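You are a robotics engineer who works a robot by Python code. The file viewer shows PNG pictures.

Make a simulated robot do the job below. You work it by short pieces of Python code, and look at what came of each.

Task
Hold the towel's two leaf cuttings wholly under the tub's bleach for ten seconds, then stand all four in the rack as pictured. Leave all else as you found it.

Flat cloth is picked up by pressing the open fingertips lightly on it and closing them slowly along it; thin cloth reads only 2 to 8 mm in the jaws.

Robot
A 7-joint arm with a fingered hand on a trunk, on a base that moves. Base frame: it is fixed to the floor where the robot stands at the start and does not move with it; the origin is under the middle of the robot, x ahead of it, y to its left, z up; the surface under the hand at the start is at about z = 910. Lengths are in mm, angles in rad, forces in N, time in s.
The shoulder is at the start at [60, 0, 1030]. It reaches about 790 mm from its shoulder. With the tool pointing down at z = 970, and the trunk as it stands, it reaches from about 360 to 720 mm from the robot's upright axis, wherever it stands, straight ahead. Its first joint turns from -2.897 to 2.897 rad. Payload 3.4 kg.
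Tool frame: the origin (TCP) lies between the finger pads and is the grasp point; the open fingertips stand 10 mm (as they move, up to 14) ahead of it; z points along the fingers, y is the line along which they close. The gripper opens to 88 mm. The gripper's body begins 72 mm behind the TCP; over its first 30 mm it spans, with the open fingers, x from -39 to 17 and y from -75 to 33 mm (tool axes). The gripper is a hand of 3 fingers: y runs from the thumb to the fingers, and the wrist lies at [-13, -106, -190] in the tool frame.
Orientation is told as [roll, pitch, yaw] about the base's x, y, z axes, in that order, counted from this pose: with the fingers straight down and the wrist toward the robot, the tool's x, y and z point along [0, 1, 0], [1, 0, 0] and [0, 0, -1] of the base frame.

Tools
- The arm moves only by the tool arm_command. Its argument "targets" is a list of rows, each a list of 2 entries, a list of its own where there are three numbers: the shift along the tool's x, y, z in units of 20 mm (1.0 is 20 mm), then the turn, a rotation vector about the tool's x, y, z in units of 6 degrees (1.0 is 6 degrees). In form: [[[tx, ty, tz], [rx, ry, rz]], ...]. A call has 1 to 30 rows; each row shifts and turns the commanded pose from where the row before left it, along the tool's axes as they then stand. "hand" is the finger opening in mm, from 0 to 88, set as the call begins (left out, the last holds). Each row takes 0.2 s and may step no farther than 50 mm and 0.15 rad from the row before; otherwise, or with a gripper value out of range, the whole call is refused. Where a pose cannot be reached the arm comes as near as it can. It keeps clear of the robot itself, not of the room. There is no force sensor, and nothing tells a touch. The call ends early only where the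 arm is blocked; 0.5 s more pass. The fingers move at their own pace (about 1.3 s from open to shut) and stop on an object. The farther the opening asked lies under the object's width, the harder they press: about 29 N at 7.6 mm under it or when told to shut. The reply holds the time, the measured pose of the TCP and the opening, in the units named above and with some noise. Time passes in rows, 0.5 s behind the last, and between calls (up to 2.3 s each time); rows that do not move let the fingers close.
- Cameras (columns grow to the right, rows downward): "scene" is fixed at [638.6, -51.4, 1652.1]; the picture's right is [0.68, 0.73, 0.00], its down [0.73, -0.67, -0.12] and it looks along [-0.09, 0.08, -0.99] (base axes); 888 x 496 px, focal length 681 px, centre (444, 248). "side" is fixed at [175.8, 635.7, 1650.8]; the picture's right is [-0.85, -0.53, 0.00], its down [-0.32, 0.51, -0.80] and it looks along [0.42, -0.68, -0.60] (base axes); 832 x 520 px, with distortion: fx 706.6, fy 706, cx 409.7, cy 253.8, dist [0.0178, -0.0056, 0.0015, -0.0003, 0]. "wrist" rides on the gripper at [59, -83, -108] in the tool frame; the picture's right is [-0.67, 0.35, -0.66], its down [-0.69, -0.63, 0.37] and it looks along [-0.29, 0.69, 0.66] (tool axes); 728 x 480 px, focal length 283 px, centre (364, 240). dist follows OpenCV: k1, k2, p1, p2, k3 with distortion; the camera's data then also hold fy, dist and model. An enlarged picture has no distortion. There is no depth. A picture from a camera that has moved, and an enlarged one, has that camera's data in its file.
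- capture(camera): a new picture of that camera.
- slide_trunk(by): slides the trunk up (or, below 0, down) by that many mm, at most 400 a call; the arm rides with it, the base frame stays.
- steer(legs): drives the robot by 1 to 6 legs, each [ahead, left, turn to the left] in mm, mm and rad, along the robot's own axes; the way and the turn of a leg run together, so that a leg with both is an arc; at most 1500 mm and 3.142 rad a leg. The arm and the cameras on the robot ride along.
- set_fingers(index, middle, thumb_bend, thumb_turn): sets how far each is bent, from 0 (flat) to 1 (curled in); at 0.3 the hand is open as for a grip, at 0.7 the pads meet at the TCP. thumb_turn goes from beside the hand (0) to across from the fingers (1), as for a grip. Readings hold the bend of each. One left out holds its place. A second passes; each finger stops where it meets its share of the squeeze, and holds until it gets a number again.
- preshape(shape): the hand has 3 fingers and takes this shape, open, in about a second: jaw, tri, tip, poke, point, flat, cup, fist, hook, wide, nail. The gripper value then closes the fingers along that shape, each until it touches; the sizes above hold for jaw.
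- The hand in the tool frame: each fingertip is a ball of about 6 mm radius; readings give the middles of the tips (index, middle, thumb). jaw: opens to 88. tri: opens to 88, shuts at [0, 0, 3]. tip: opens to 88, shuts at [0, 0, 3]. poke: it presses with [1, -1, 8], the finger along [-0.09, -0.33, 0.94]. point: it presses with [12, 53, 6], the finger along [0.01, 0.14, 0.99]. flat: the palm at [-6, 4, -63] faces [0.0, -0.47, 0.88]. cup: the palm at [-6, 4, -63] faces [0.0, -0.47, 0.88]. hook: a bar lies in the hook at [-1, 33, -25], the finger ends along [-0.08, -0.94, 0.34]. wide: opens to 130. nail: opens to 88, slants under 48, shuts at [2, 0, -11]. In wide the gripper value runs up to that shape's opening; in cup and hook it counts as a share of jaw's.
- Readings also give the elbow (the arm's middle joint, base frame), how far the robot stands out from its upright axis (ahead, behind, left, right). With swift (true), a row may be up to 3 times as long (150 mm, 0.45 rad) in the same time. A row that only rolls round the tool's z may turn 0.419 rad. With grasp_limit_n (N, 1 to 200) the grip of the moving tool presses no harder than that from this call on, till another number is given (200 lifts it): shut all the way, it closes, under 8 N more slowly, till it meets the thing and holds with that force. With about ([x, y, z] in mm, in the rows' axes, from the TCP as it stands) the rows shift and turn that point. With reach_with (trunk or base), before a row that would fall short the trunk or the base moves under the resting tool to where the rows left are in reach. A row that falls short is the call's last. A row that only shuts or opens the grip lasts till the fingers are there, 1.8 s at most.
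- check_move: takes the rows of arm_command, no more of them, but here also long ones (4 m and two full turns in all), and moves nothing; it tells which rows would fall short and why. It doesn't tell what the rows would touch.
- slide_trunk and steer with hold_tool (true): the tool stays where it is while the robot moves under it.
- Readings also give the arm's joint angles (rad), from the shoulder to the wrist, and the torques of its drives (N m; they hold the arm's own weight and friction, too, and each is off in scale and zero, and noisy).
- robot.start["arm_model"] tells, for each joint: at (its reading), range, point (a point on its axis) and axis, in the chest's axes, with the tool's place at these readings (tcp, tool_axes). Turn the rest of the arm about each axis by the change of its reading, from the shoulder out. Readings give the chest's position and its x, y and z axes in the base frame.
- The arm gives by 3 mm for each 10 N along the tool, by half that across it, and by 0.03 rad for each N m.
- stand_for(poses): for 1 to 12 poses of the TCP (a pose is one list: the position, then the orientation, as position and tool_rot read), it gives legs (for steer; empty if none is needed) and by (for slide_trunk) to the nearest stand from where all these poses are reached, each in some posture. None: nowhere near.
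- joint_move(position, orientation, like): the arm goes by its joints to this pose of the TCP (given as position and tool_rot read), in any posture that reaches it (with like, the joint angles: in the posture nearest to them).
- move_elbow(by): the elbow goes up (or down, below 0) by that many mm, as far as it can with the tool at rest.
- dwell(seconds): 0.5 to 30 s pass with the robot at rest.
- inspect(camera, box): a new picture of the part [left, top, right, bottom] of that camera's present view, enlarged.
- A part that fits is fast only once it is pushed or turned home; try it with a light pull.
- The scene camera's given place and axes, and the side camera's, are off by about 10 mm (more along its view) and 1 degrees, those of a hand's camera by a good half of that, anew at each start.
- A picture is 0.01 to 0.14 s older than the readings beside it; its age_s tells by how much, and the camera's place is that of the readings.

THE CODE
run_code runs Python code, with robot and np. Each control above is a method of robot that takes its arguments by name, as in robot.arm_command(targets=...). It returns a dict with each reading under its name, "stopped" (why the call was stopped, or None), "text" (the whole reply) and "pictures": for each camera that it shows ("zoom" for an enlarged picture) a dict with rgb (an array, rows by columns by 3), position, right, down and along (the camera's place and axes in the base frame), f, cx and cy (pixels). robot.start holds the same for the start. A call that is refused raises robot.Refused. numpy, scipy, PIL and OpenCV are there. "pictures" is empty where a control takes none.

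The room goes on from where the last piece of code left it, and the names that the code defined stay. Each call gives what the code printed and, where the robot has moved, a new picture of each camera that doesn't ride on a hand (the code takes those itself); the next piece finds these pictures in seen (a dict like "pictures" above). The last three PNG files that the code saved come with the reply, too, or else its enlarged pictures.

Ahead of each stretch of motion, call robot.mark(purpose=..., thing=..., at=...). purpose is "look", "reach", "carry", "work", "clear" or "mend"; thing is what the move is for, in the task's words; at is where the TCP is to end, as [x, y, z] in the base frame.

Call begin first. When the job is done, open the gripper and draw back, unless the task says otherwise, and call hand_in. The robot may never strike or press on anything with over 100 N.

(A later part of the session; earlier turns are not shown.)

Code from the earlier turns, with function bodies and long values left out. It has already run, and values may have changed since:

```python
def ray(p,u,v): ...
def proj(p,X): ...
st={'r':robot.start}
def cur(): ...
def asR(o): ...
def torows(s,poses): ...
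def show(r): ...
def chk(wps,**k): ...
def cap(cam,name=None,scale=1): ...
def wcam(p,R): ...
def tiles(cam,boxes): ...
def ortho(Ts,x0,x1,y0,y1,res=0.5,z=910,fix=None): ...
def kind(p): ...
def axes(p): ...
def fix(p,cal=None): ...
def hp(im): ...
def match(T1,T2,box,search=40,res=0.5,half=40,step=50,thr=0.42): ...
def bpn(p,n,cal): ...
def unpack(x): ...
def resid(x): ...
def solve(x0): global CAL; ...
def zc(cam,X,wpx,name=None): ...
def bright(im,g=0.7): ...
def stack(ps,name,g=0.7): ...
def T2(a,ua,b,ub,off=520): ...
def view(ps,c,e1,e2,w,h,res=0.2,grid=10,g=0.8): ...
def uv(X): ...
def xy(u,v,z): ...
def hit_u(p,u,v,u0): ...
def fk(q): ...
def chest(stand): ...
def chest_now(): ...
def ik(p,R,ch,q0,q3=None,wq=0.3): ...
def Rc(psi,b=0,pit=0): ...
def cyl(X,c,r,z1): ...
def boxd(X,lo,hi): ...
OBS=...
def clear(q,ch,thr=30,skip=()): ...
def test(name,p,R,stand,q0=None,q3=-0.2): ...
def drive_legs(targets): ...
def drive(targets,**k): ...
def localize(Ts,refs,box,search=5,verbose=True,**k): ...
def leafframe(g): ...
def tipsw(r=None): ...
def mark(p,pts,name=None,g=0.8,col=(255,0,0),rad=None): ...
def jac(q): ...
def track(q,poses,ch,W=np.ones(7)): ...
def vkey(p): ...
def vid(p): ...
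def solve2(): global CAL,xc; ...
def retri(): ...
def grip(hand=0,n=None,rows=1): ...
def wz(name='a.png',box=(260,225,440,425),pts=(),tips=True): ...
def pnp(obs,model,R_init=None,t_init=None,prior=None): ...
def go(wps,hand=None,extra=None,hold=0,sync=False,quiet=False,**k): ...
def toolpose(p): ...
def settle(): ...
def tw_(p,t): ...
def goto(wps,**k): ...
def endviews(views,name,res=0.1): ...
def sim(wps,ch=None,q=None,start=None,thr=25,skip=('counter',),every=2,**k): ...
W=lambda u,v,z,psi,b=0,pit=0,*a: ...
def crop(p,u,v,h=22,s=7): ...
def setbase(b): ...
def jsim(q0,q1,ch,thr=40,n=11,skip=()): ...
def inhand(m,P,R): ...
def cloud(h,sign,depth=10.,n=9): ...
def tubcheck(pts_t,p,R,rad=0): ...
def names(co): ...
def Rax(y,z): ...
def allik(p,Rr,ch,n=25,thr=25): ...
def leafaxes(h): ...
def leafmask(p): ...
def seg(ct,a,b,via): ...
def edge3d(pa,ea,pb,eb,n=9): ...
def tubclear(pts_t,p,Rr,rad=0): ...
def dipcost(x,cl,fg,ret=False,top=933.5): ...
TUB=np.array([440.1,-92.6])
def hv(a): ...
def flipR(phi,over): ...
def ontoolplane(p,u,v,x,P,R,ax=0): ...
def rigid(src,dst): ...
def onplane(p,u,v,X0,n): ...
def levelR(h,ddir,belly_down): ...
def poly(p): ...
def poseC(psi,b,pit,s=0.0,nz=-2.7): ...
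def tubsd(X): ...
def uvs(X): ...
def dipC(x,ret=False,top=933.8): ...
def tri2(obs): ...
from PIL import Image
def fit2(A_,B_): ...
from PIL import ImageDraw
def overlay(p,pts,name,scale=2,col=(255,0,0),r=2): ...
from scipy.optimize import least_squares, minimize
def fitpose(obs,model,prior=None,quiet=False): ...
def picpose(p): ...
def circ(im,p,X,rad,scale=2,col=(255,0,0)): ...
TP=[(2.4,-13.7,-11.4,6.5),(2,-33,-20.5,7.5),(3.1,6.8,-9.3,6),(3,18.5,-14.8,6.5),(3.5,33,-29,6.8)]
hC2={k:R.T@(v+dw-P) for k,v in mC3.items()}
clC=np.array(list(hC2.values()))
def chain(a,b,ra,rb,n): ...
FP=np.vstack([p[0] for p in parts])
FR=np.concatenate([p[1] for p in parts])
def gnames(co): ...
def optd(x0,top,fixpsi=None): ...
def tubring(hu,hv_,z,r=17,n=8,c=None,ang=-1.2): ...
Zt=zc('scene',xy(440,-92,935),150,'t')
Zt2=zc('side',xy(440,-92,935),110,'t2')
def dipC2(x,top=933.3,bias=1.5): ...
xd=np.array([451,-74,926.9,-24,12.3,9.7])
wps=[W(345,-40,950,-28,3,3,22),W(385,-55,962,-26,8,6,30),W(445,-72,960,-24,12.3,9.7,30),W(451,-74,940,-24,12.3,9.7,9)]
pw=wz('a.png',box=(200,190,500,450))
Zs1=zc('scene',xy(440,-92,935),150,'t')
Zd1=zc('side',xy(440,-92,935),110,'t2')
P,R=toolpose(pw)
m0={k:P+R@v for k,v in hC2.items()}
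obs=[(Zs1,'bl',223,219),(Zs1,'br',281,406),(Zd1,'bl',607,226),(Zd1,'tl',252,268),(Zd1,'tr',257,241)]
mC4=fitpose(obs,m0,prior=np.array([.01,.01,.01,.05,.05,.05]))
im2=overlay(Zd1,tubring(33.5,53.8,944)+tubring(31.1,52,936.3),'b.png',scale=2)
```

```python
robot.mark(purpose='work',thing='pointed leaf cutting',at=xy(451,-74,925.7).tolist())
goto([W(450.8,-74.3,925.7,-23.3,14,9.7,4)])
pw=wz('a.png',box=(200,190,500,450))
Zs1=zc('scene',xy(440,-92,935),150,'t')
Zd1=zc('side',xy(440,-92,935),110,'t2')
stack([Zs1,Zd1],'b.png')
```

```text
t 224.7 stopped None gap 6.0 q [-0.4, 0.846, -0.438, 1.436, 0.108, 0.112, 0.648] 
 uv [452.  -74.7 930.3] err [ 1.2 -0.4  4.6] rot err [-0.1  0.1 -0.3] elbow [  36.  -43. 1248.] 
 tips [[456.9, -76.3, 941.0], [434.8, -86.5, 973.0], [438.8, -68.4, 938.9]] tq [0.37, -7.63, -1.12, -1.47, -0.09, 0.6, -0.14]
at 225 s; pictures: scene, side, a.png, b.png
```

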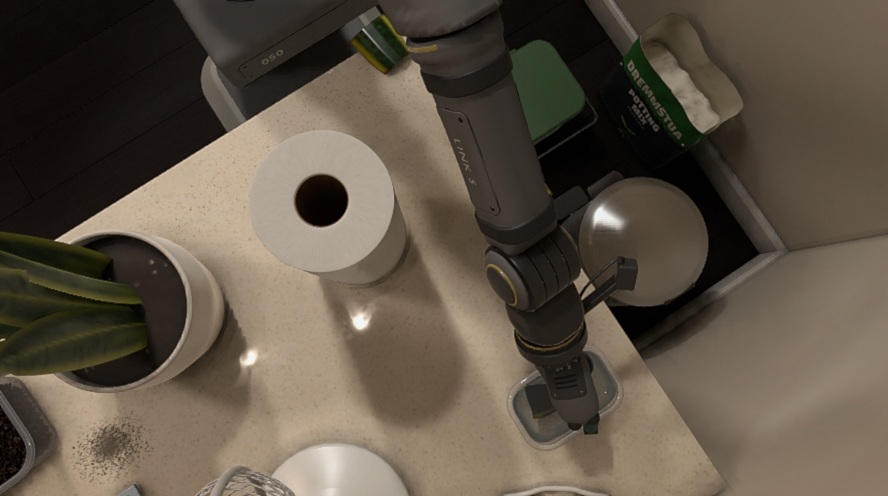

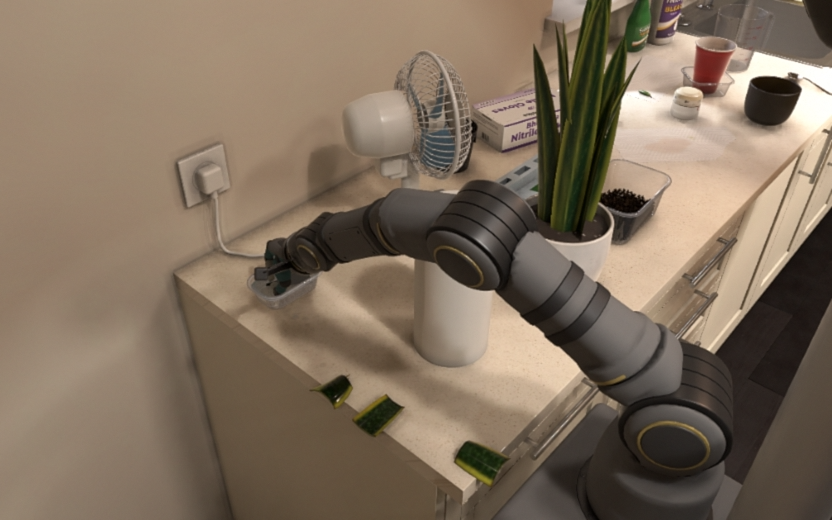

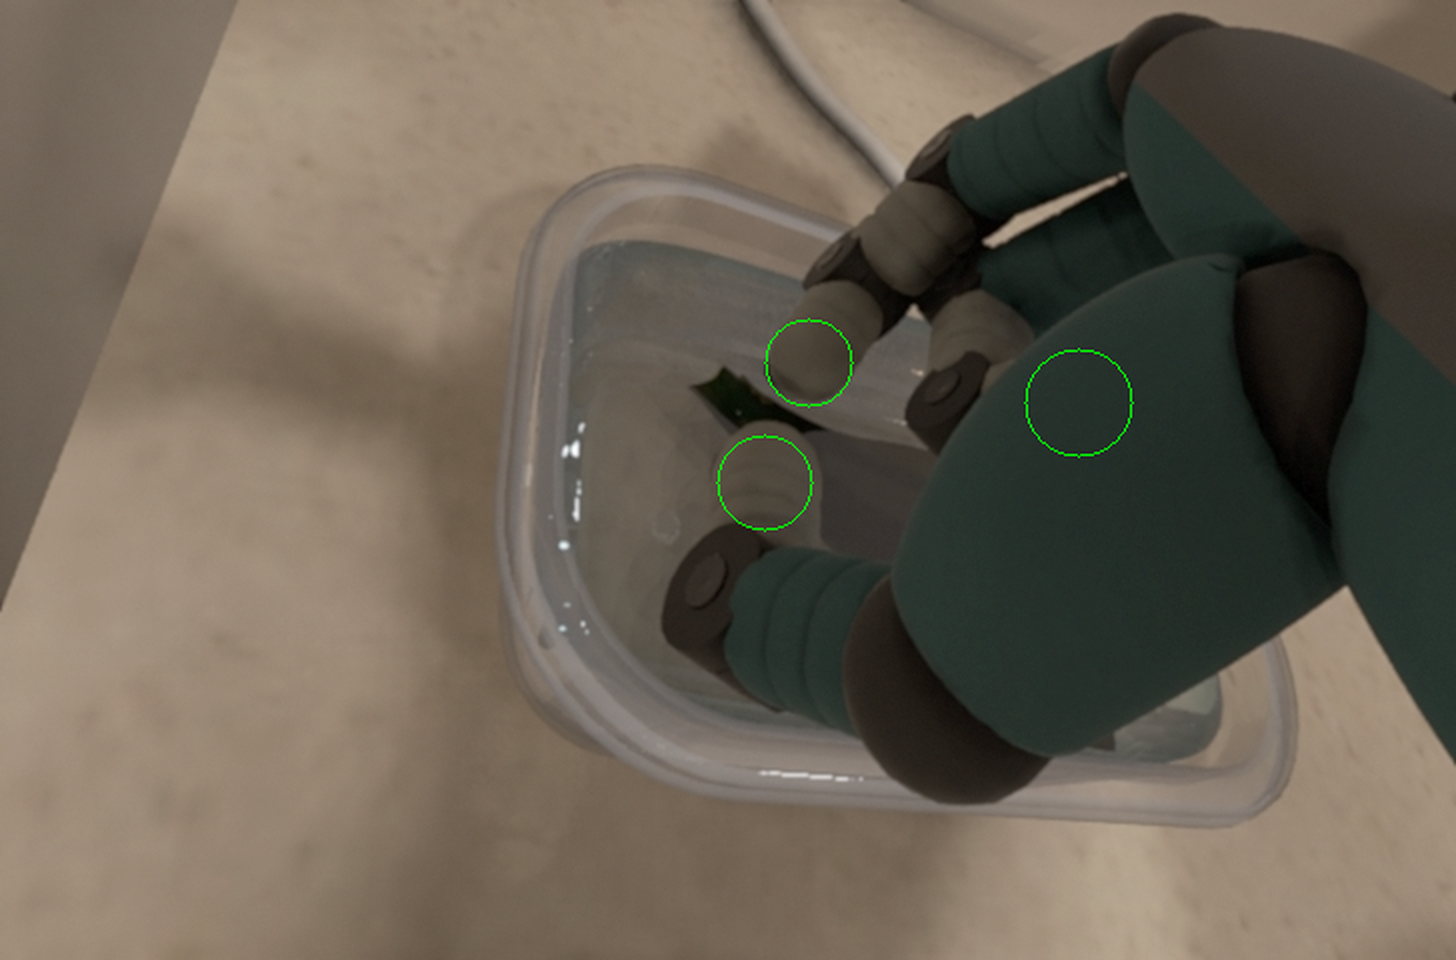

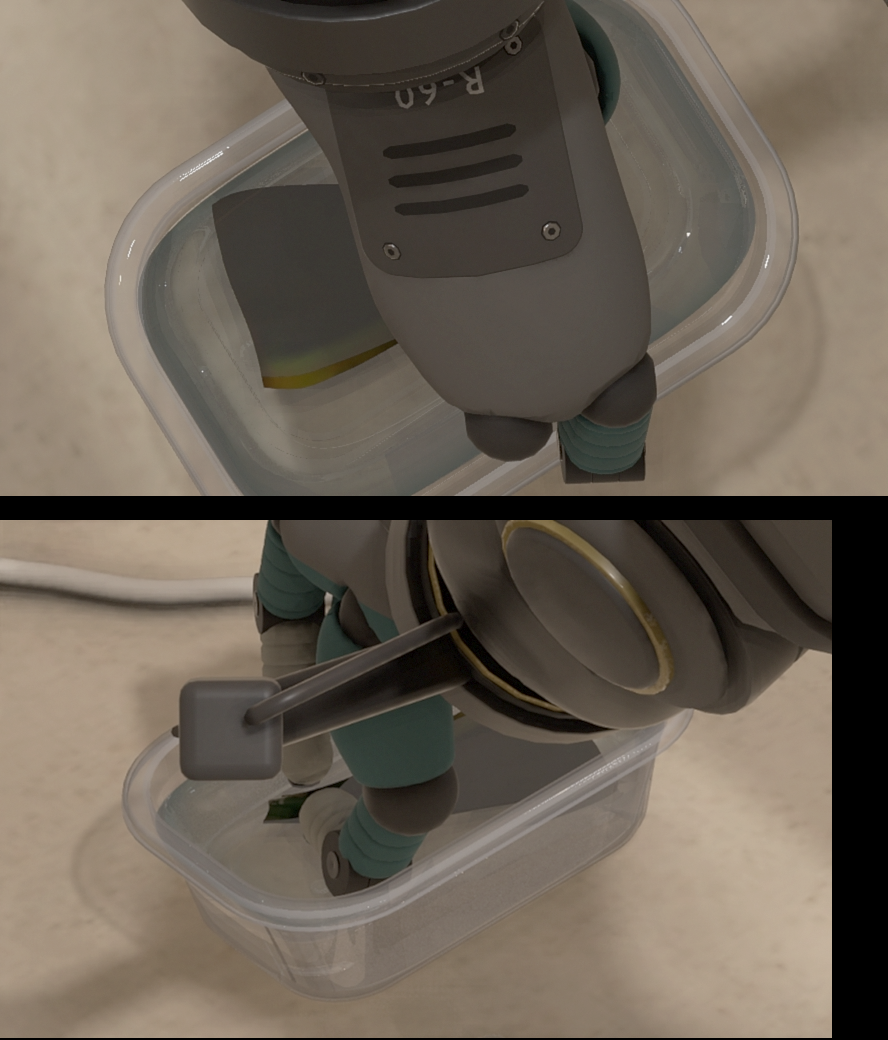

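```python
P,R=toolpose(pw)
m0={k:P+R@v for k,v in hC2.items()}
obs=[(Zs1,'bl',212,203),(Zs1,'br',264,387),(Zd1,'tl',263,303),(Zd1,'tr',268,278)]
mC5=fitpose(obs,m0,prior=np.array([.01,.01,.01,.3,.3,.3]))
for k in ['bl','br','tl','tr','F9','N9']: print(k,uv(mC5[k]),uv(m0[k]))
print('thumb IP',uv(P+R@np.array([2,-33.5,-20])),'index DIP',uv(P+R@np.array([3,19,-14.8])),'PIP',uv(P+R@np.array([3.5,33.5,-29])))
F=uvs(P+FP@R.T);print((tubsd(F)-FR).round(1))
pa=wz('a.png',box=(420,235,520,300),tips=False)
pa=wz('a.png',box=(345,235,435,295),tips=False)
pb=wz('b.png',box=(325,335,415,395),tips=False)
Zd2=zc('side',xy(412,-62,944),35,'t3');Image.fromarray(Zd2['rgb']).save('c.png')
```

```text
res [-0.5, 0.0, 0.5, -0.0, 0.2, -0.2, -0.1, 0.3] shift [-2.6  2.2  2.2] rot deg [ 0.2 -0.1 -1.1]
bl [ 411.6 -122.2  930. ] [ 415.1 -124.4  927.9]
br [ 442.4 -131.8  937.2] [ 446.1 -133.4  935.2]
tl [449.7 -59.8 937.5] [452.  -61.3 935.2]
tr [453.2 -63.7 939.3] [455.6 -65.1 937. ]
F9 [449.7 -74.5 937.9] [452.3 -76.  935.7]
N9 [440.1 -71.2 934.7] [442.6 -72.9 932.4]
thumb IP [418.1 -61.5 944.4] index DIP [466.3 -82.4 948.3] PIP [475.9 -90.3 964.3]
[21.8 19.2 15.9 12.7  9.5  6.2  3.1  3.1  4.1 10.7 19.   9.8  7.9  6.   3.8  2.1  2.1  2.8  4.7  7.3 10.4 13.5]
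at 225 s; pictures: a.png, b.png, c.png
```

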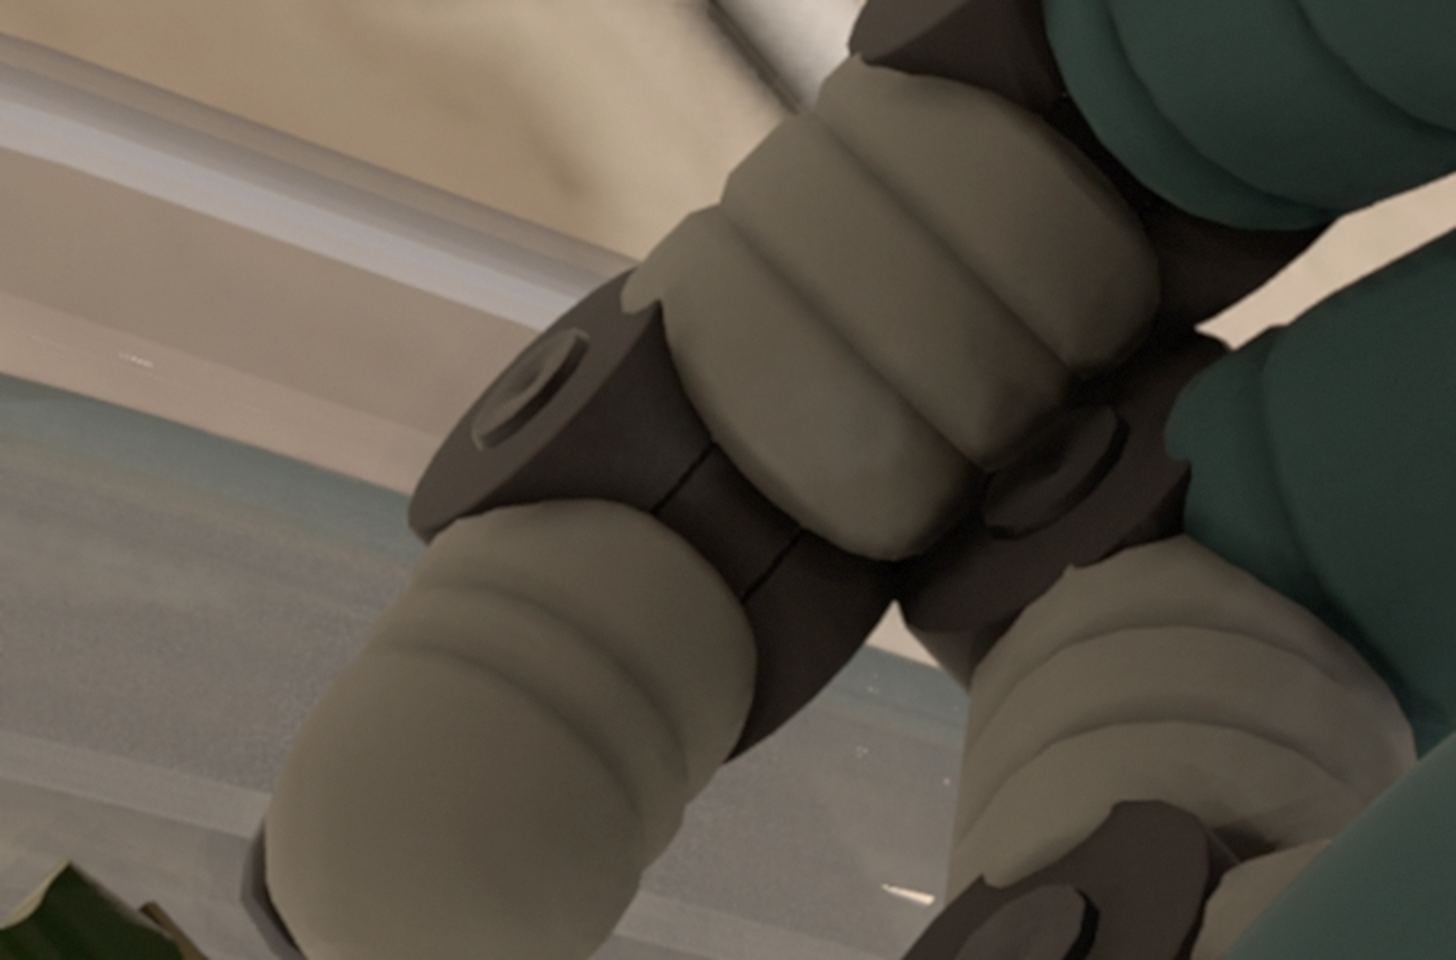

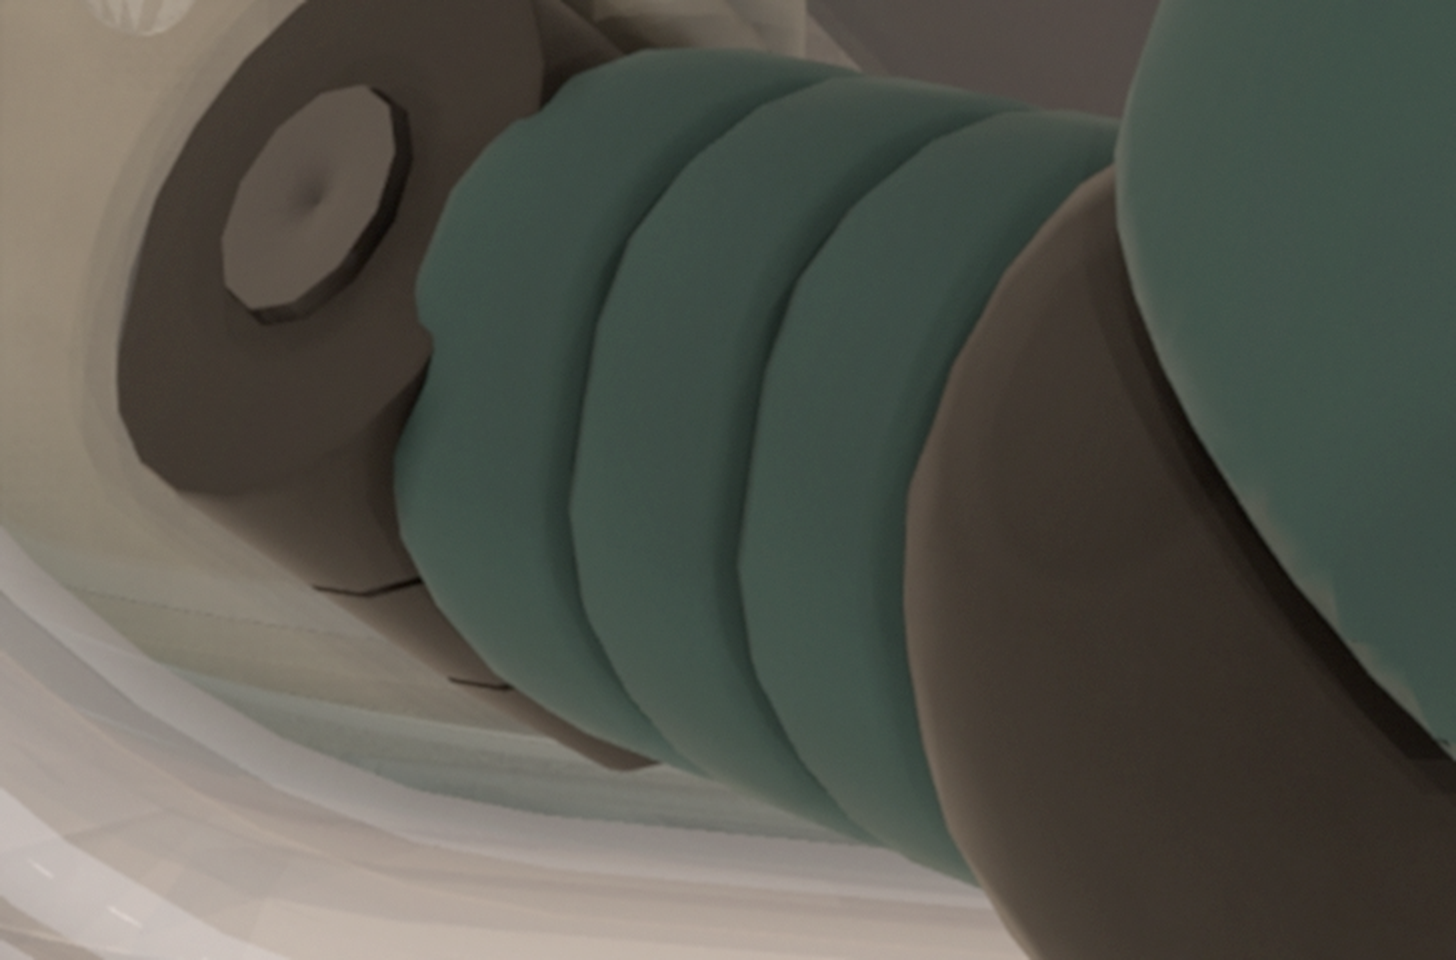

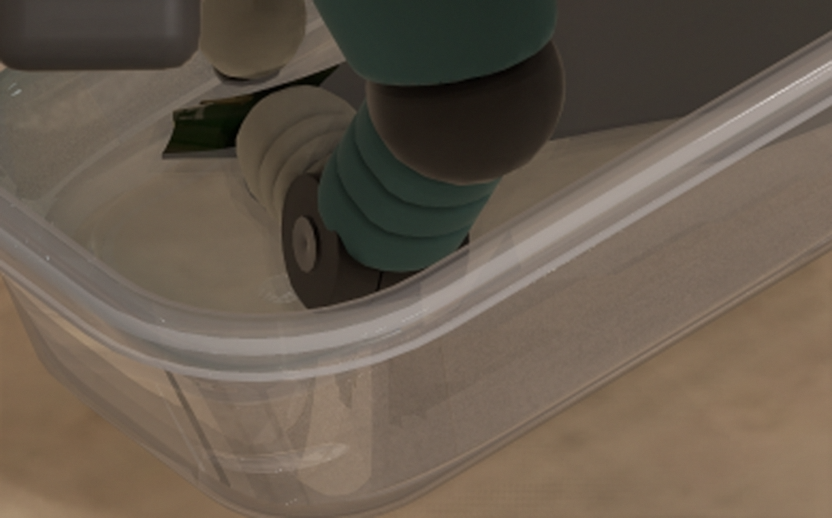

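```python
def tpl(p,a,b,x,ax=0):
    Pp,Rp=toolpose(p);o,d=ray(fix(p),a,b);o=Rp.T@(o-Pp);d=Rp.T@d
    return o+d*(x-o[ax])/d[ax]
for nm,p_,a,b,xs in [('idxDIP',pa,530,390,(9,10.5,12)),('midPIP',pa,1055,470,(-3.5,-2,0)),('midDIP',pa,1040,945,(-3,-1.5,0)),('thIP',pb,313,203,(9,10.5,12))]:
    print(nm,[tpl(p_,a/2,b/2,x).round(1).tolist() for x in xs])
print('idxPIP',[tpl(pw,937/2,153/2,x).round(1).tolist() for x in (9,10.5,12)])
# pins seen by the side camera too
print('thIP side',uv(tri2([(pb,313/2,203/2),(Zd2,304,243)])[0] if isinstance(tri2([(pb,313/2,203/2),(Zd2,304,243)]),tuple) else tri2([(pb,313/2,203/2),(Zd2,304,243)])))
print('model pin',uv(P+R@tpl(pb,313/2,203/2,10.5)))
print(st['r']['fingertips'],st['r']['bend'])
Zd3=zc('side',xy(470,-80,955),45,'t3');Zs3=zc('scene',xy(474,-85,955),70,'t4')
stack([Zs3,Zd3],'b.png')
overlay(Zs1,tubring(33.5,53.8,944),'a.png',scale=2)
```

```text
idxDIP [[9.0, 20.3, -12.8], [10.5, 17.5, -15.5], [12.0, 14.8, -18.2]]
midPIP [[-3.5, 23.8, -23.8], [-2.0, 21.5, -25.7], [0.0, 18.4, -28.3]]
midDIP [[-3.0, 1.1, -30.6], [-1.5, -0.7, -32.4], [0.0, -2.5, -34.2]]
thIP [[9.0, -31.7, -18.5], [10.5, -33.0, -21.0], [12.0, -34.3, -23.6]]
idxPIP [[9.0, 34.6, -28.0], [10.5, 31.4, -30.2], [12.0, 28.2, -32.5]]
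thIP side [424.2 -57.8 941.7]
model pin [421.5 -54.2 947.5]
[[3.1, 6.8, -9.3], [-7.0, -3.2, -46.9], [2.6, -13.0, -10.6]] [0.75, 0.99, 0.5, 1.0]
at 225 s; pictures: b.png, a.png
```

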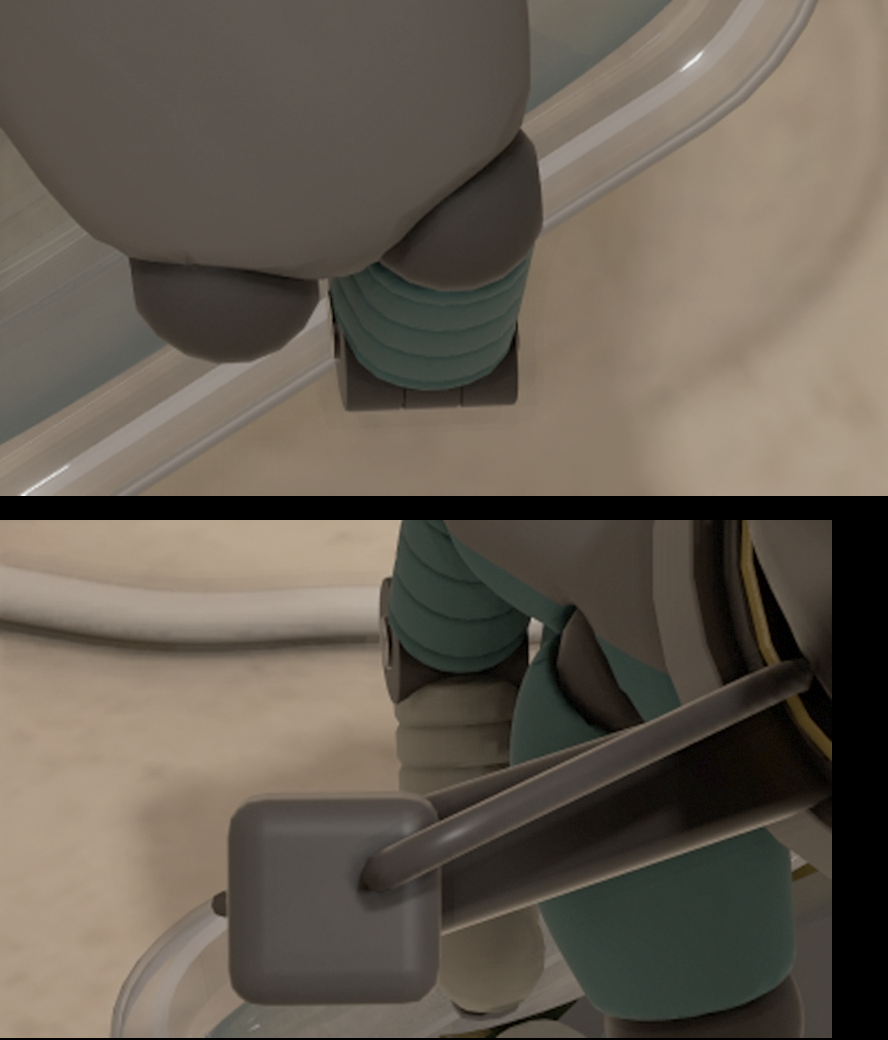

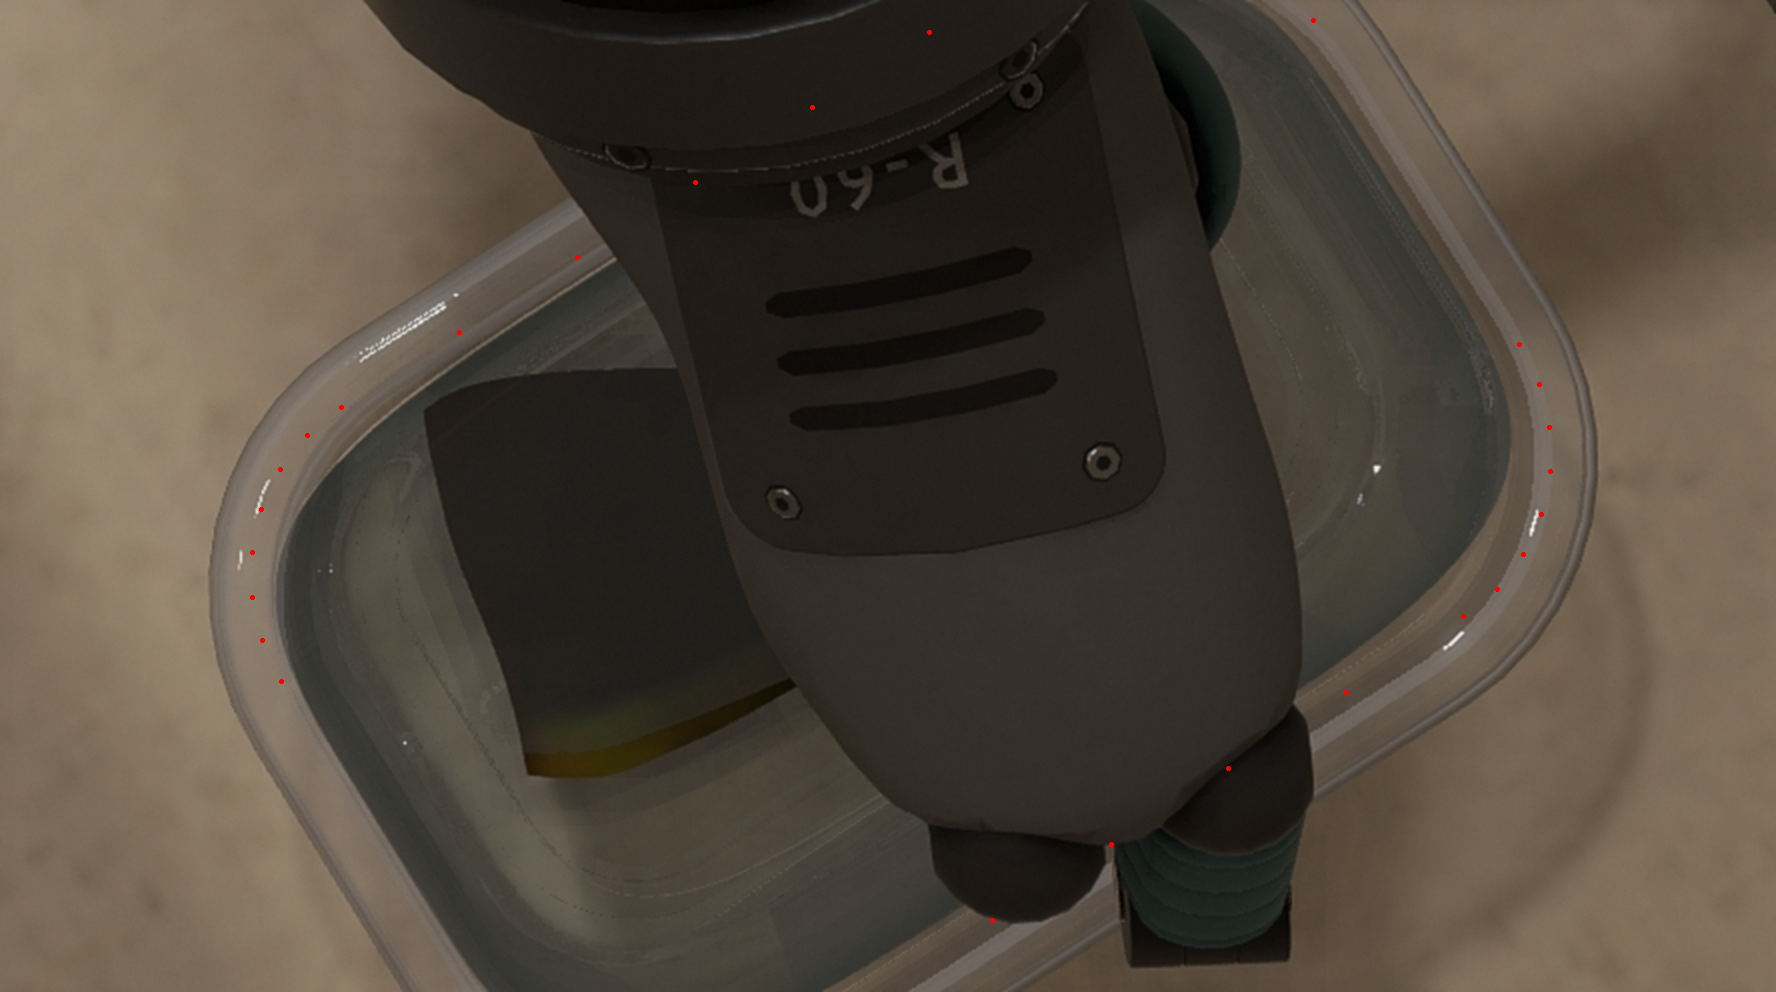

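```python
def cylpts(c,hw,r,n=12):
    t=np.linspace(0,2*np.pi,n*2,endpoint=False)
    return np.array([[c[0]+s*hw,c[1]+r*np.cos(a),c[2]+r*np.sin(a)] for s in (-1,0,1) for a in t])
thT,thI,thM=(2.5,-13.4,-11),(2,-33,-20.5),(2,-35,-48)
ixT,ixD,ixP=(3.1,6.8,-9.3),(3.2,18.3,-14.8),(3.5,32.5,-29.5)
mdP,mdD=(-9,21.5,-25.7),(-8.5,-0.7,-32.4)
parts=[chain(thT,thI,6.5,7,9),chain(thI,thM,7,7.5,5),chain(ixT,ixD,6,6.3,6),chain(ixD,ixP,6.3,6.6,8),chain(mdP,mdD,6.6,6.3,4)]
FPs=np.vstack([p[0] for p in parts]);FRs=np.concatenate([p[1] for p in parts])
CY=np.vstack([cylpts(thI,8.3,6.6),cylpts(ixD,6.8,5.6),cylpts(ixP,7,6),cylpts(mdP,7,6)])
def sd2(X,c,shr,zr):
    a=np.radians(-1.2);d=X[:,:2]-c;du=d[:,0]*np.cos(a)+d[:,1]*np.sin(a);dv=-d[:,0]*np.sin(a)+d[:,1]*np.cos(a)
    z=np.minimum(X[:,2],zr);hu=np.interp(z,(913,936,944,946),(26,31.1,33.5,33.7))-shr;hw=np.interp(z,(913,936,944),(46.5,52.5,53.8))-shr;r=20
    qx=np.abs(du)-hu+r;qy=np.abs(dv)-hw+r
    ins=-(np.hypot(np.maximum(qx,0),np.maximum(qy,0))+np.minimum(np.maximum(qx,qy),0)-r)
    h=X[:,2]-zr
    return np.where(h>0,np.where(ins>0,np.hypot(ins,h),h),ins),du
def ev(x,c,shr,zr,cyl):
    p=xy(*x[:3]);Rr=Rc(*x[3:])
    L=uvs(p+clC@Rr.T);s,du=sd2(uvs(p+FPs@Rr.T),c,shr,zr);s=s-FRs
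    if cyl:
        s2,du2=sd2(uvs(p+CY@Rr.T),c,shr,zr);s=np.r_[s,s2];du=np.r_[du,du2]
    return sd2(L,c,0,zr)[0].min(),s[du<0].min(),s[du>0].min(),L[:,2].max(),L[:,2].min()
c_=np.array([440.9,-92.3])
for cyl in (0,1):
  for zr in (944,946):
    print(cyl,zr,[np.round(ev([u_,-73,932,-23.3,14,9.7],c_,0,zr,cyl),1).tolist() for u_ in (449.4,450.5,452)])
```

```text
0 944 [[2.1, 1.1, 6.6, 938.7, 928.8], [3.2, 2.2, 5.6, 938.7, 928.8], [4.7, 3.6, 4.3, 938.7, 928.8]]
0 946 [[2.1, 0.9, 5.7, 938.7, 928.8], [3.2, 2.0, 4.8, 938.7, 928.8], [4.7, 3.5, 3.6, 938.7, 928.8]]
1 944 [[2.1, -1.4, 6.3, 938.7, 928.8], [3.2, -0.3, 5.4, 938.7, 928.8], [4.7, 1.2, 4.3, 938.7, 928.8]]
1 946 [[2.1, -1.4, 5.2, 938.7, 928.8], [3.2, -0.3, 4.3, 938.7, 928.8], [4.7, 1.2, 3.2, 938.7, 928.8]]
at 225 s; pictures: none, as the robot has not moved
```

```python
ring=tubring(33.5,53.8,944,r=20,c=c_)+tubring(38.5,58.8,944,r=25,c=c_)
im=overlay(pw,ring,'a.png')
f_=fix(pw)
for X in tubring(31.1,52,936.6,r=18,c=c_):
    a=np.array(proj(f_,X))[:2]*2;ImageDraw.Draw(im).ellipse([a[0]-2,a[1]-2,a[0]+2,a[1]+2],fill=(0,255,255))
im.save('a.png')
im=overlay(Zs3,ring,'b.png',scale=1)
for t in [ixD+(6.3,),ixP+(6.6,),mdP+(6.6,)]:
    circ(im,Zs3,P+R@np.array(t[:3]),t[3],scale=1,col=(0,255,255))
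im2=overlay(Zd3,ring,'c.png',scale=1)
for t in [ixT+(6,),ixD+(6.3,),ixP+(6.6,)]:
    circ(im2,Zd3,P+R@np.array(t[:3]),t[3],scale=1,col=(0,255,255))
im3=overlay(Zd2,ring,'c.png',scale=1)
for t in [thT+(6.5,),thI+(7,),(10.5,-33,-20.5,2.5)]:
    circ(im3,Zd2,P+R@np.array(t[:3]),t[3],scale=1,col=(0,255,255))
o=Image.new('RGB',(1720,1040));o.paste(im,(0,0));o.paste(im2,(888,0));o.paste(im3,(888,520));o.save('b.png')
import os;os.remove('c.png')
```

```text
at 225 s; pictures: a.png, b.png
```

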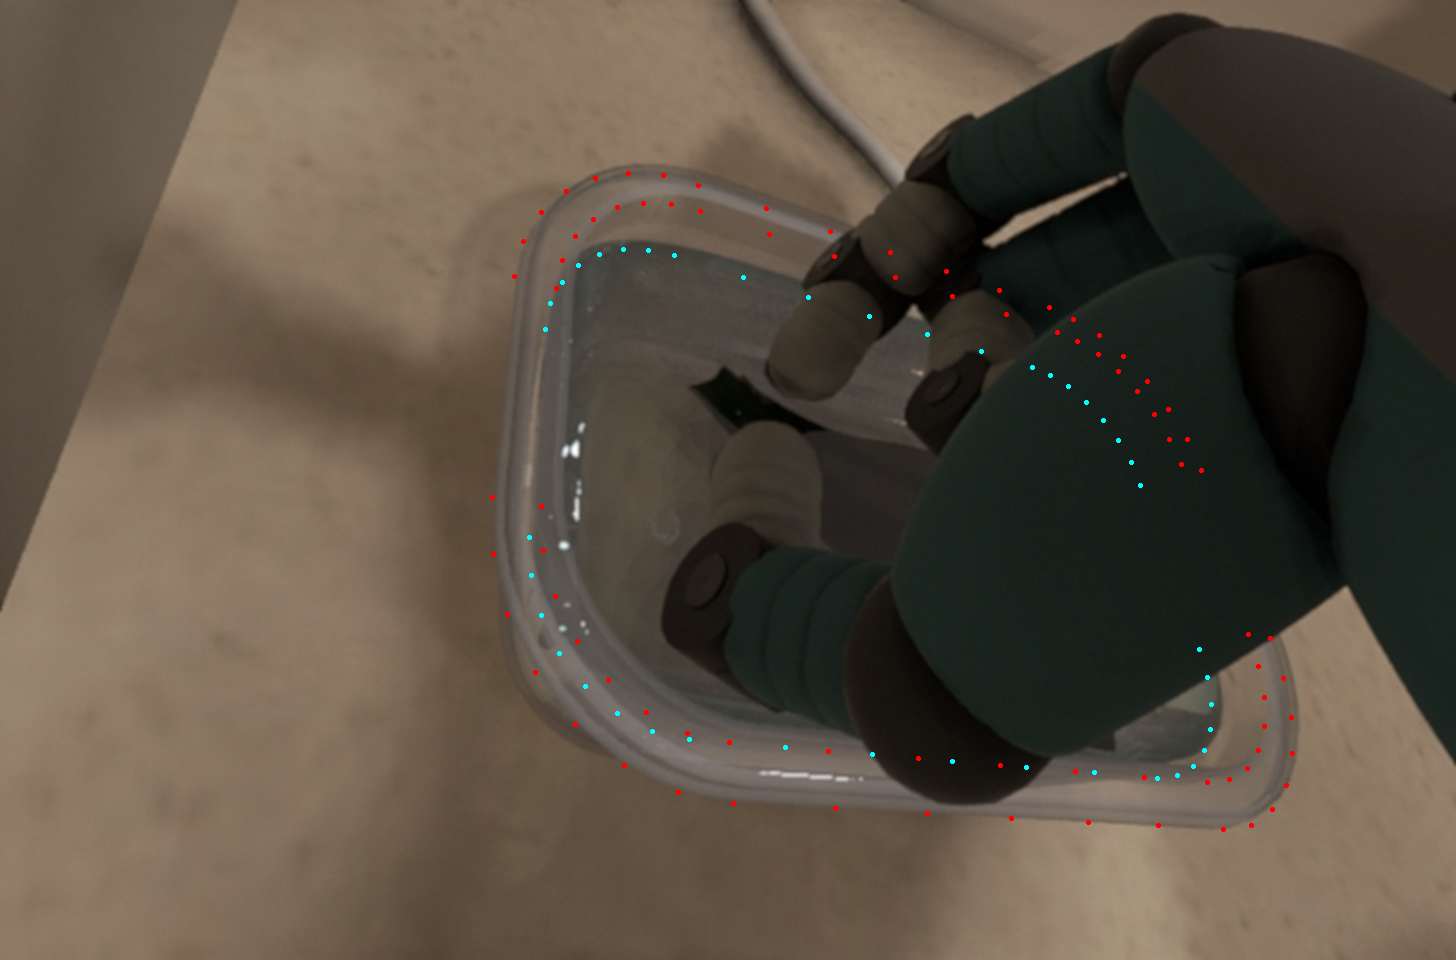

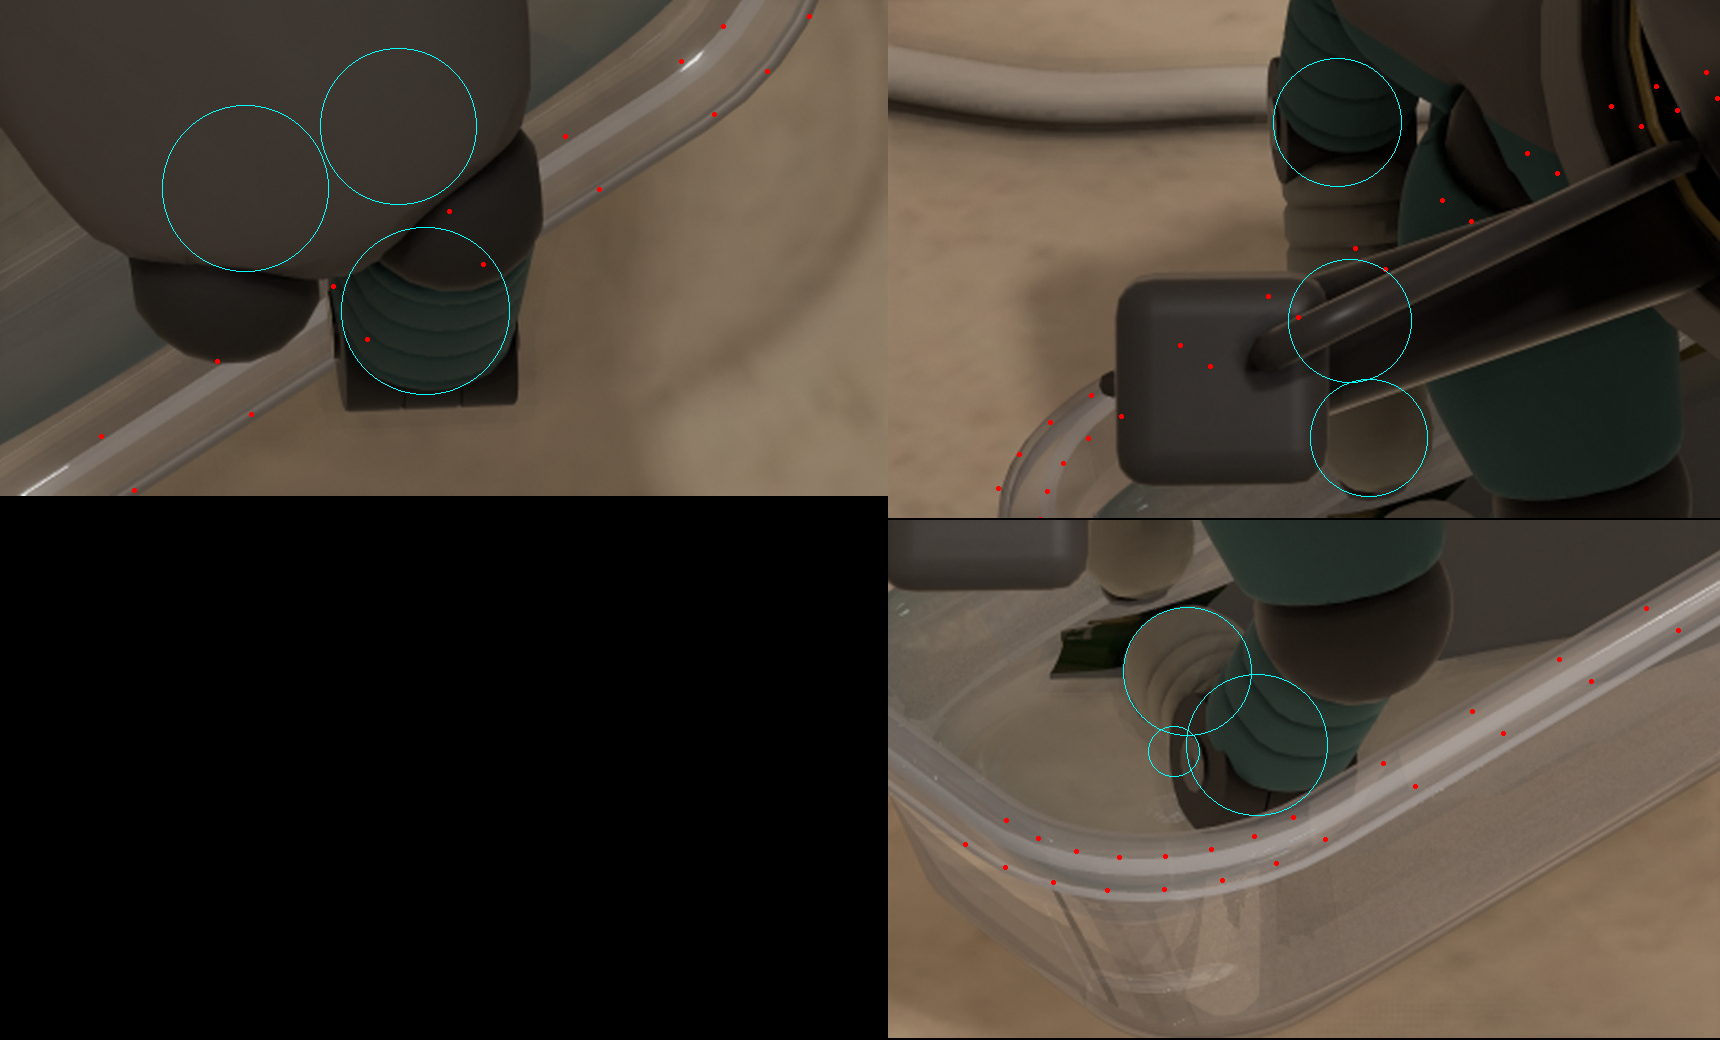

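```python
from scipy.optimize import brentq
def calib(zr,cyl):
    def g(shr): return max(min(ev([u_,-73,932,-23.3,14,9.7],c_,shr,zr,cyl)[1:3]) for u_ in np.arange(448,455,0.25))
    return brentq(g,0,8)
def deep(shr,zr,cyl,psi,pit):
    def cost(y):
        x=[y[0],y[1],y[2],psi,y[3],pit];a,t,i,top,lo=ev(x,c_,shr,zr,cyl)
        return top+5*max(0,-t)+5*max(0,-i)+5*max(0,1.0-a)+5*max(0,916.5-lo)
    best=None
    for y0 in ([447+pit*0.25-psi*0.1,-76,931,12],[447+pit*0.25-psi*0.1,-70,929,16]):
        y=np.array(y0,float)
        for it in range(2):
            s=minimize(cost,y,method='Nelder-Mead',options=dict(maxiter=500,xatol=0.1,fatol=0.02,initial_simplex=y+np.vstack([np.zeros(4),np.diag([2,4,-2,4])])));y=s.x
        if best is None or s.fun<best[0]:best=(s.fun,y)
    return best
for zr,cyl in ((944,0),(945,1)):
    shr=calib(zr,cyl);print('model',zr,cyl,'shr',round(shr,1))
    for psi in (-32,-24,-12,0,15):
        print(psi,[(pit,round(deep(shr,zr,cyl,psi,pit)[0],1)) for pit in (-20,-10,0,10,20,30)])
```

```text
model 944 0 shr 4.8
-32 [(-20, np.float64(945.3)), (-10, np.float64(943.3)), (0, np.float64(940.6)), (10, np.float64(939.0)), (20, np.float64(937.2)), (30, np.float64(938.6))]
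-24 [(-20, np.float64(944.1)), (-10, np.float64(939.5)), (0, np.float64(936.3)), (10, np.float64(937.9)), (20, np.float64(938.0)), (30, np.float64(940.7))]
-12 [(-20, np.float64(940.0)), (-10, np.float64(936.0)), (0, np.float64(937.0)), (10, np.float64(939.5)), (20, np.float64(940.1)), (30, np.float64(942.9))]
0 [(-20, np.float64(939.5)), (-10, np.float64(936.3)), (0, np.float64(937.2)), (10, np.float64(941.4)), (20, np.float64(945.2)), (30, np.float64(945.8))]
15 [(-20, np.float64(938.6)), (-10, np.float64(937.4)), (0, np.float64(940.4)), (10, np.float64(944.7)), (20, np.float64(949.2)), (30, np.float64(956.2))]
model 945 1 shr 3.0
-32 [(-20, np.float64(946.3)), (-10, np.float64(943.1)), (0, np.float64(940.4)), (10, np.float64(938.5)), (20, np.float64(936.0)), (30, np.float64(936.7))]
-24 [(-20, np.float64(944.2)), (-10, np.float64(939.1)), (0, np.float64(937.4)), (10, np.float64(938.1)), (20, np.float64(936.4)), (30, np.float64(939.3))]
-12 [(-20, np.float64(940.2)), (-10, np.float64(935.8)), (0, np.float64(937.4)), (10, np.float64(939.1)), (20, np.float64(938.2)), (30, np.float64(940.6))]
0 [(-20, np.float64(939.0)), (-10, np.float64(935.9)), (0, np.float64(937.4)), (10, np.float64(940.6)), (20, np.float64(942.7)), (30, np.float64(946.3))]
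15 [(-20, np.float64(938.5)), (-10, np.float64(937.1)), (0, np.float64(940.4)), (10, np.float64(945.1)), (20, np.float64(949.2)), (30, np.float64(957.2))]
at 225 s; pictures: none, as the robot has not moved
```

```python
for zr,cyl in ((944,0),(945,1)):
    shr=calib(zr,cyl);print('model',zr,cyl,'shr',round(shr,1))
    for psi in (-20,-16,-12,-6):
        for pit in (-11,-8,-5):
            f_,y=deep(shr,zr,cyl,psi,pit);print(psi,pit,round(f_,1),y.round(1),np.round(ev([y[0],y[1],y[2],psi,y[3],pit],c_,shr,zr,cyl),1))
```

```text
model 944 0 shr 4.8
-20 -11 937.9 [438.9 -63.1 932.    9.9] [  1.    3.2   0.  937.9 929.7]
-20 -8 936.7 [440.1 -58.5 930.9   9.5] [  1.    0.    0.  936.7 929.5]
-20 -5 935.5 [441.  -68.9 929.7   9. ] [  1.    0.    0.1 935.5 929.2]
-16 -11 936.1 [435.8 -63.8 930.2   9.9] [  1.    0.2   0.  936.1 927.9]
-16 -8 935.7 [438.2 -65.4 929.9   9.5] [  2.6   0.    0.  935.7 928.5]
-16 -5 935.7 [440.9 -66.9 929.9   9. ] [  4.6   0.    0.  935.7 929.5]
-12 -11 936.2 [435.6 -61.6 930.3   9.9] [  4.5   0.   -0.  936.2 927.9]
-12 -8 935.8 [437.9 -67.6 930.    9.5] [  6.1   0.    0.  935.8 928.6]
-12 -5 935.9 [440.7 -71.3 930.1   9. ] [  7.9   0.    0.  935.9 929.7]
-6 -11 936.3 [435.2 -62.7 930.4  10.1] [  9.4   0.   -0.  936.3 927.8]
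-6 -8 936.0 [437.9 -69.3 930.2   9.5] [ 11.5   0.    0.  936.  928.8]
-6 -5 936.1 [440.8 -65.5 930.3   9. ] [ 12.6  -0.    0.  936.1 929.9]
model 945 1 shr 3.0
-20 -11 937.7 [439.  -62.3 931.8   9.9] [  1.    3.5   0.  937.7 929.5]
-20 -8 936.3 [440.2 -60.5 930.4   9.5] [  1.    1.    0.  936.3 929. ]
-20 -5 935.3 [441.9 -64.8 929.5   9. ] [  1.8   0.    0.  935.3 929. ]
-16 -11 935.8 [435.8 -65.4 929.9   9.9] [  1.    0.5   0.  935.8 927.6]
-16 -8 935.3 [438.3 -71.1 929.4   9.5] [  2.7   0.    0.  935.3 928. ]
-16 -5 935.3 [441.4 -69.  929.5   9. ] [  5.    0.    0.  935.3 929.1]
-12 -11 935.7 [435.  -77.4 929.9   9.9] [  1.    0.    0.  935.7 927.5]
-12 -8 935.5 [438.3 -65.2 929.7   9.5] [  6.3   0.   -0.  935.5 928.3]
-12 -5 935.6 [441.2 -69.7 929.8   9. ] [  8.6   0.    0.  935.6 929.4]
-6 -11 936.0 [435.  -71.  930.1   9.9] [  8.8   0.    0.  936.  927.8]
-6 -8 935.8 [438.2 -61.2 930.    9.5] [  8.4   0.    0.  935.8 928.6]
-6 -5 935.9 [441.1 -68.4 930.1   9. ] [ 12.3   0.    0.  935.9 929.6]
at 225 s; pictures: none, as the robot has not moved
```

```python
ws=[[450.5,-73.5,934,-22,13.5,8],[443,-71,934,-16.5,9.5,-3.5],[441.6,-70.5,927.8,-16.5,9,-5]]
for a,b in zip(ws,ws[1:]):
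    for t in (0,.33,.66,1):
        x=np.array(a)*(1-t)+np.array(b)*t;print(np.round(ev(x,c_,4.8,944,0),1),end=' ')
    print()
wps=[W(*ws[0],5),W(*ws[1],5),W(*ws[2],3)]
sim(wps,every=30,thr=40,skip=('counter','tub'))
robot.mark(purpose='work',thing='pointed leaf cutting',at=xy(*ws[2][:3]).tolist())
goto(wps)
pw=wz('a.png',box=(200,190,500,450))
Zs1=zc('scene',xy(440,-92,935),150,'t')
Zd1=zc('side',xy(440,-92,935),110,'t2')
stack([Zs1,Zd1],'b.png');print(st['r']['fingertips'])
```

```text
[  5.3   0.    2.6 940.6 931.1] [  5.7   1.4   2.4 940.4 931.9] [  6.2   2.7   2.5 940.2 932.6] [  6.9   3.8   2.3 939.9 933.3] 
[  6.9   3.8   2.3 939.9 933.3] [  6.    2.    0.9 937.8 931.4] [  5.2   0.3  -0.4 935.7 929.4] [  4.4  -1.5  -2.1 933.6 927.3] 
Traceback (most recent call last):
  File "code42", line 5, in sim
    c,el,wr=clear(qq,ch,thr,skip)
            ~~~~~^^^^^^^^^^^^^^^^
  File "code18", line 36, in clear
    d,w=min((f(uv(x))-r,w) for x,r,w in sp)
        ~~~^^^^^^^^^^^^^^^^^^^^^^^^^^^^^^^^
  File "code18", line 36, in <genexpr>
    d,w=min((f(uv(x))-r,w) for x,r,w in sp)
             ~^^^^^^^
  File "code18", line 26, in <lambda>
    OBS={'roll':lambda X:cyl(X,(173.6,-188),55,1139),'pot':lambda X:cyl(X,(136,-397),72,1048),'leaves':lambda X:cyl(X,(136,-397),55+max(0,X[2]-1050)*0.1,1480),
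                         ~~~^^^^^^^^^^^^^^^^^^^^^^^^
TypeError: 'int' object is not callable
at 225 s; pictures: none, as the robot has not moved
```

```python
def cyl(X,c,r,zt):
    d=np.hypot(X[0]-c[0],X[1]-c[1])-r;h=X[2]-zt
    return np.hypot(max(d,0),max(h,0))+min(max(d,h),0)
print({g:type(globals().get(g)).__name__ for f in OBS.values() for g in gnames(f.__code__)})
print({g:type(globals().get(g)).__name__ for n in ('sim','clear','chk','ik','allik','test','jsim','drive','go','plan','goto','grip','setbase','chest_now','toolpose','tri2','zc','wz') for g in gnames(globals()[n].__code__) if g in globals() and not callable(globals()[g])})
sim(wps,every=30,thr=40,skip=('counter','tub'))
robot.mark(purpose='work',thing='pointed leaf cutting',at=xy(*ws[2][:3]).tolist())
goto(wps)
pw=wz('a.png',box=(200,190,500,450))
Zs1=zc('scene',xy(440,-92,935),150,'t')
Zd1=zc('side',xy(440,-92,935),110,'t2')
stack([Zs1,Zd1],'b.png');print(st['r']['fingertips'])
```

```text
{'cyl': 'function', 'max': 'NoneType', 'boxd': 'function', 'min': 'NoneType'}
{'np': 'module', 'st': 'dict', 'HS': 'list', 'OBS': 'dict', 'robot': 'Robot', 'QR': 'ndarray', 'rng': 'Generator', 'TH': 'float64', 'MNT_p': 'ndarray', 'MNT': 'ndarray', 'Z': 'dict', 'Sn': 'dict', 'C': 'dict', 'Image': 'module'}
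0 [-0.36, 0.83, -0.39, 1.43, 0.09, 0.13, 0.61] e0 [  37.  -50. 1250.] [ 308.  -71. 1096.] {'roll': (29, 'fore')}
5 [-0.13, 0.88, -0.12, 1.18, 0.07, 0.51, 0.36] e0 [  53.  -89. 1237.] [ 344.  -87. 1122.] {'roll': (16, 'fore')}
rows 6 maxerr 0.0 max dq [0.1 0.  0.1 0.1 0.  0.2 0.1] worst {'roll': (16, 'fore', 5)} end [-0.13, 0.88, -0.12, 1.18, 0.07, 0.51, 0.36]
t 226.2 stopped None gap 4.9 q [-0.119, 0.876, -0.115, 1.192, 0.059, 0.485, 0.361] 
 uv [440.7 -71.6 930.6] err [-0.9 -1.1  2.8] rot err [ 0.  -1.1 -0.2] elbow [  51.  -92. 1240.] 
 tips [[448.2, -72.1, 939.7], [437.4, -86.2, 976.7], [429.5, -68.5, 942.5]] tq [-1.08, -4.81, 0.75, 0.24, 0.03, 1.34, -0.16]
[[3.1, 6.8, -9.3], [-7.1, -2.4, -47.9], [1.7, -12.4, -11.0]]
at 226 s; pictures: scene, side, a.png, b.png
```

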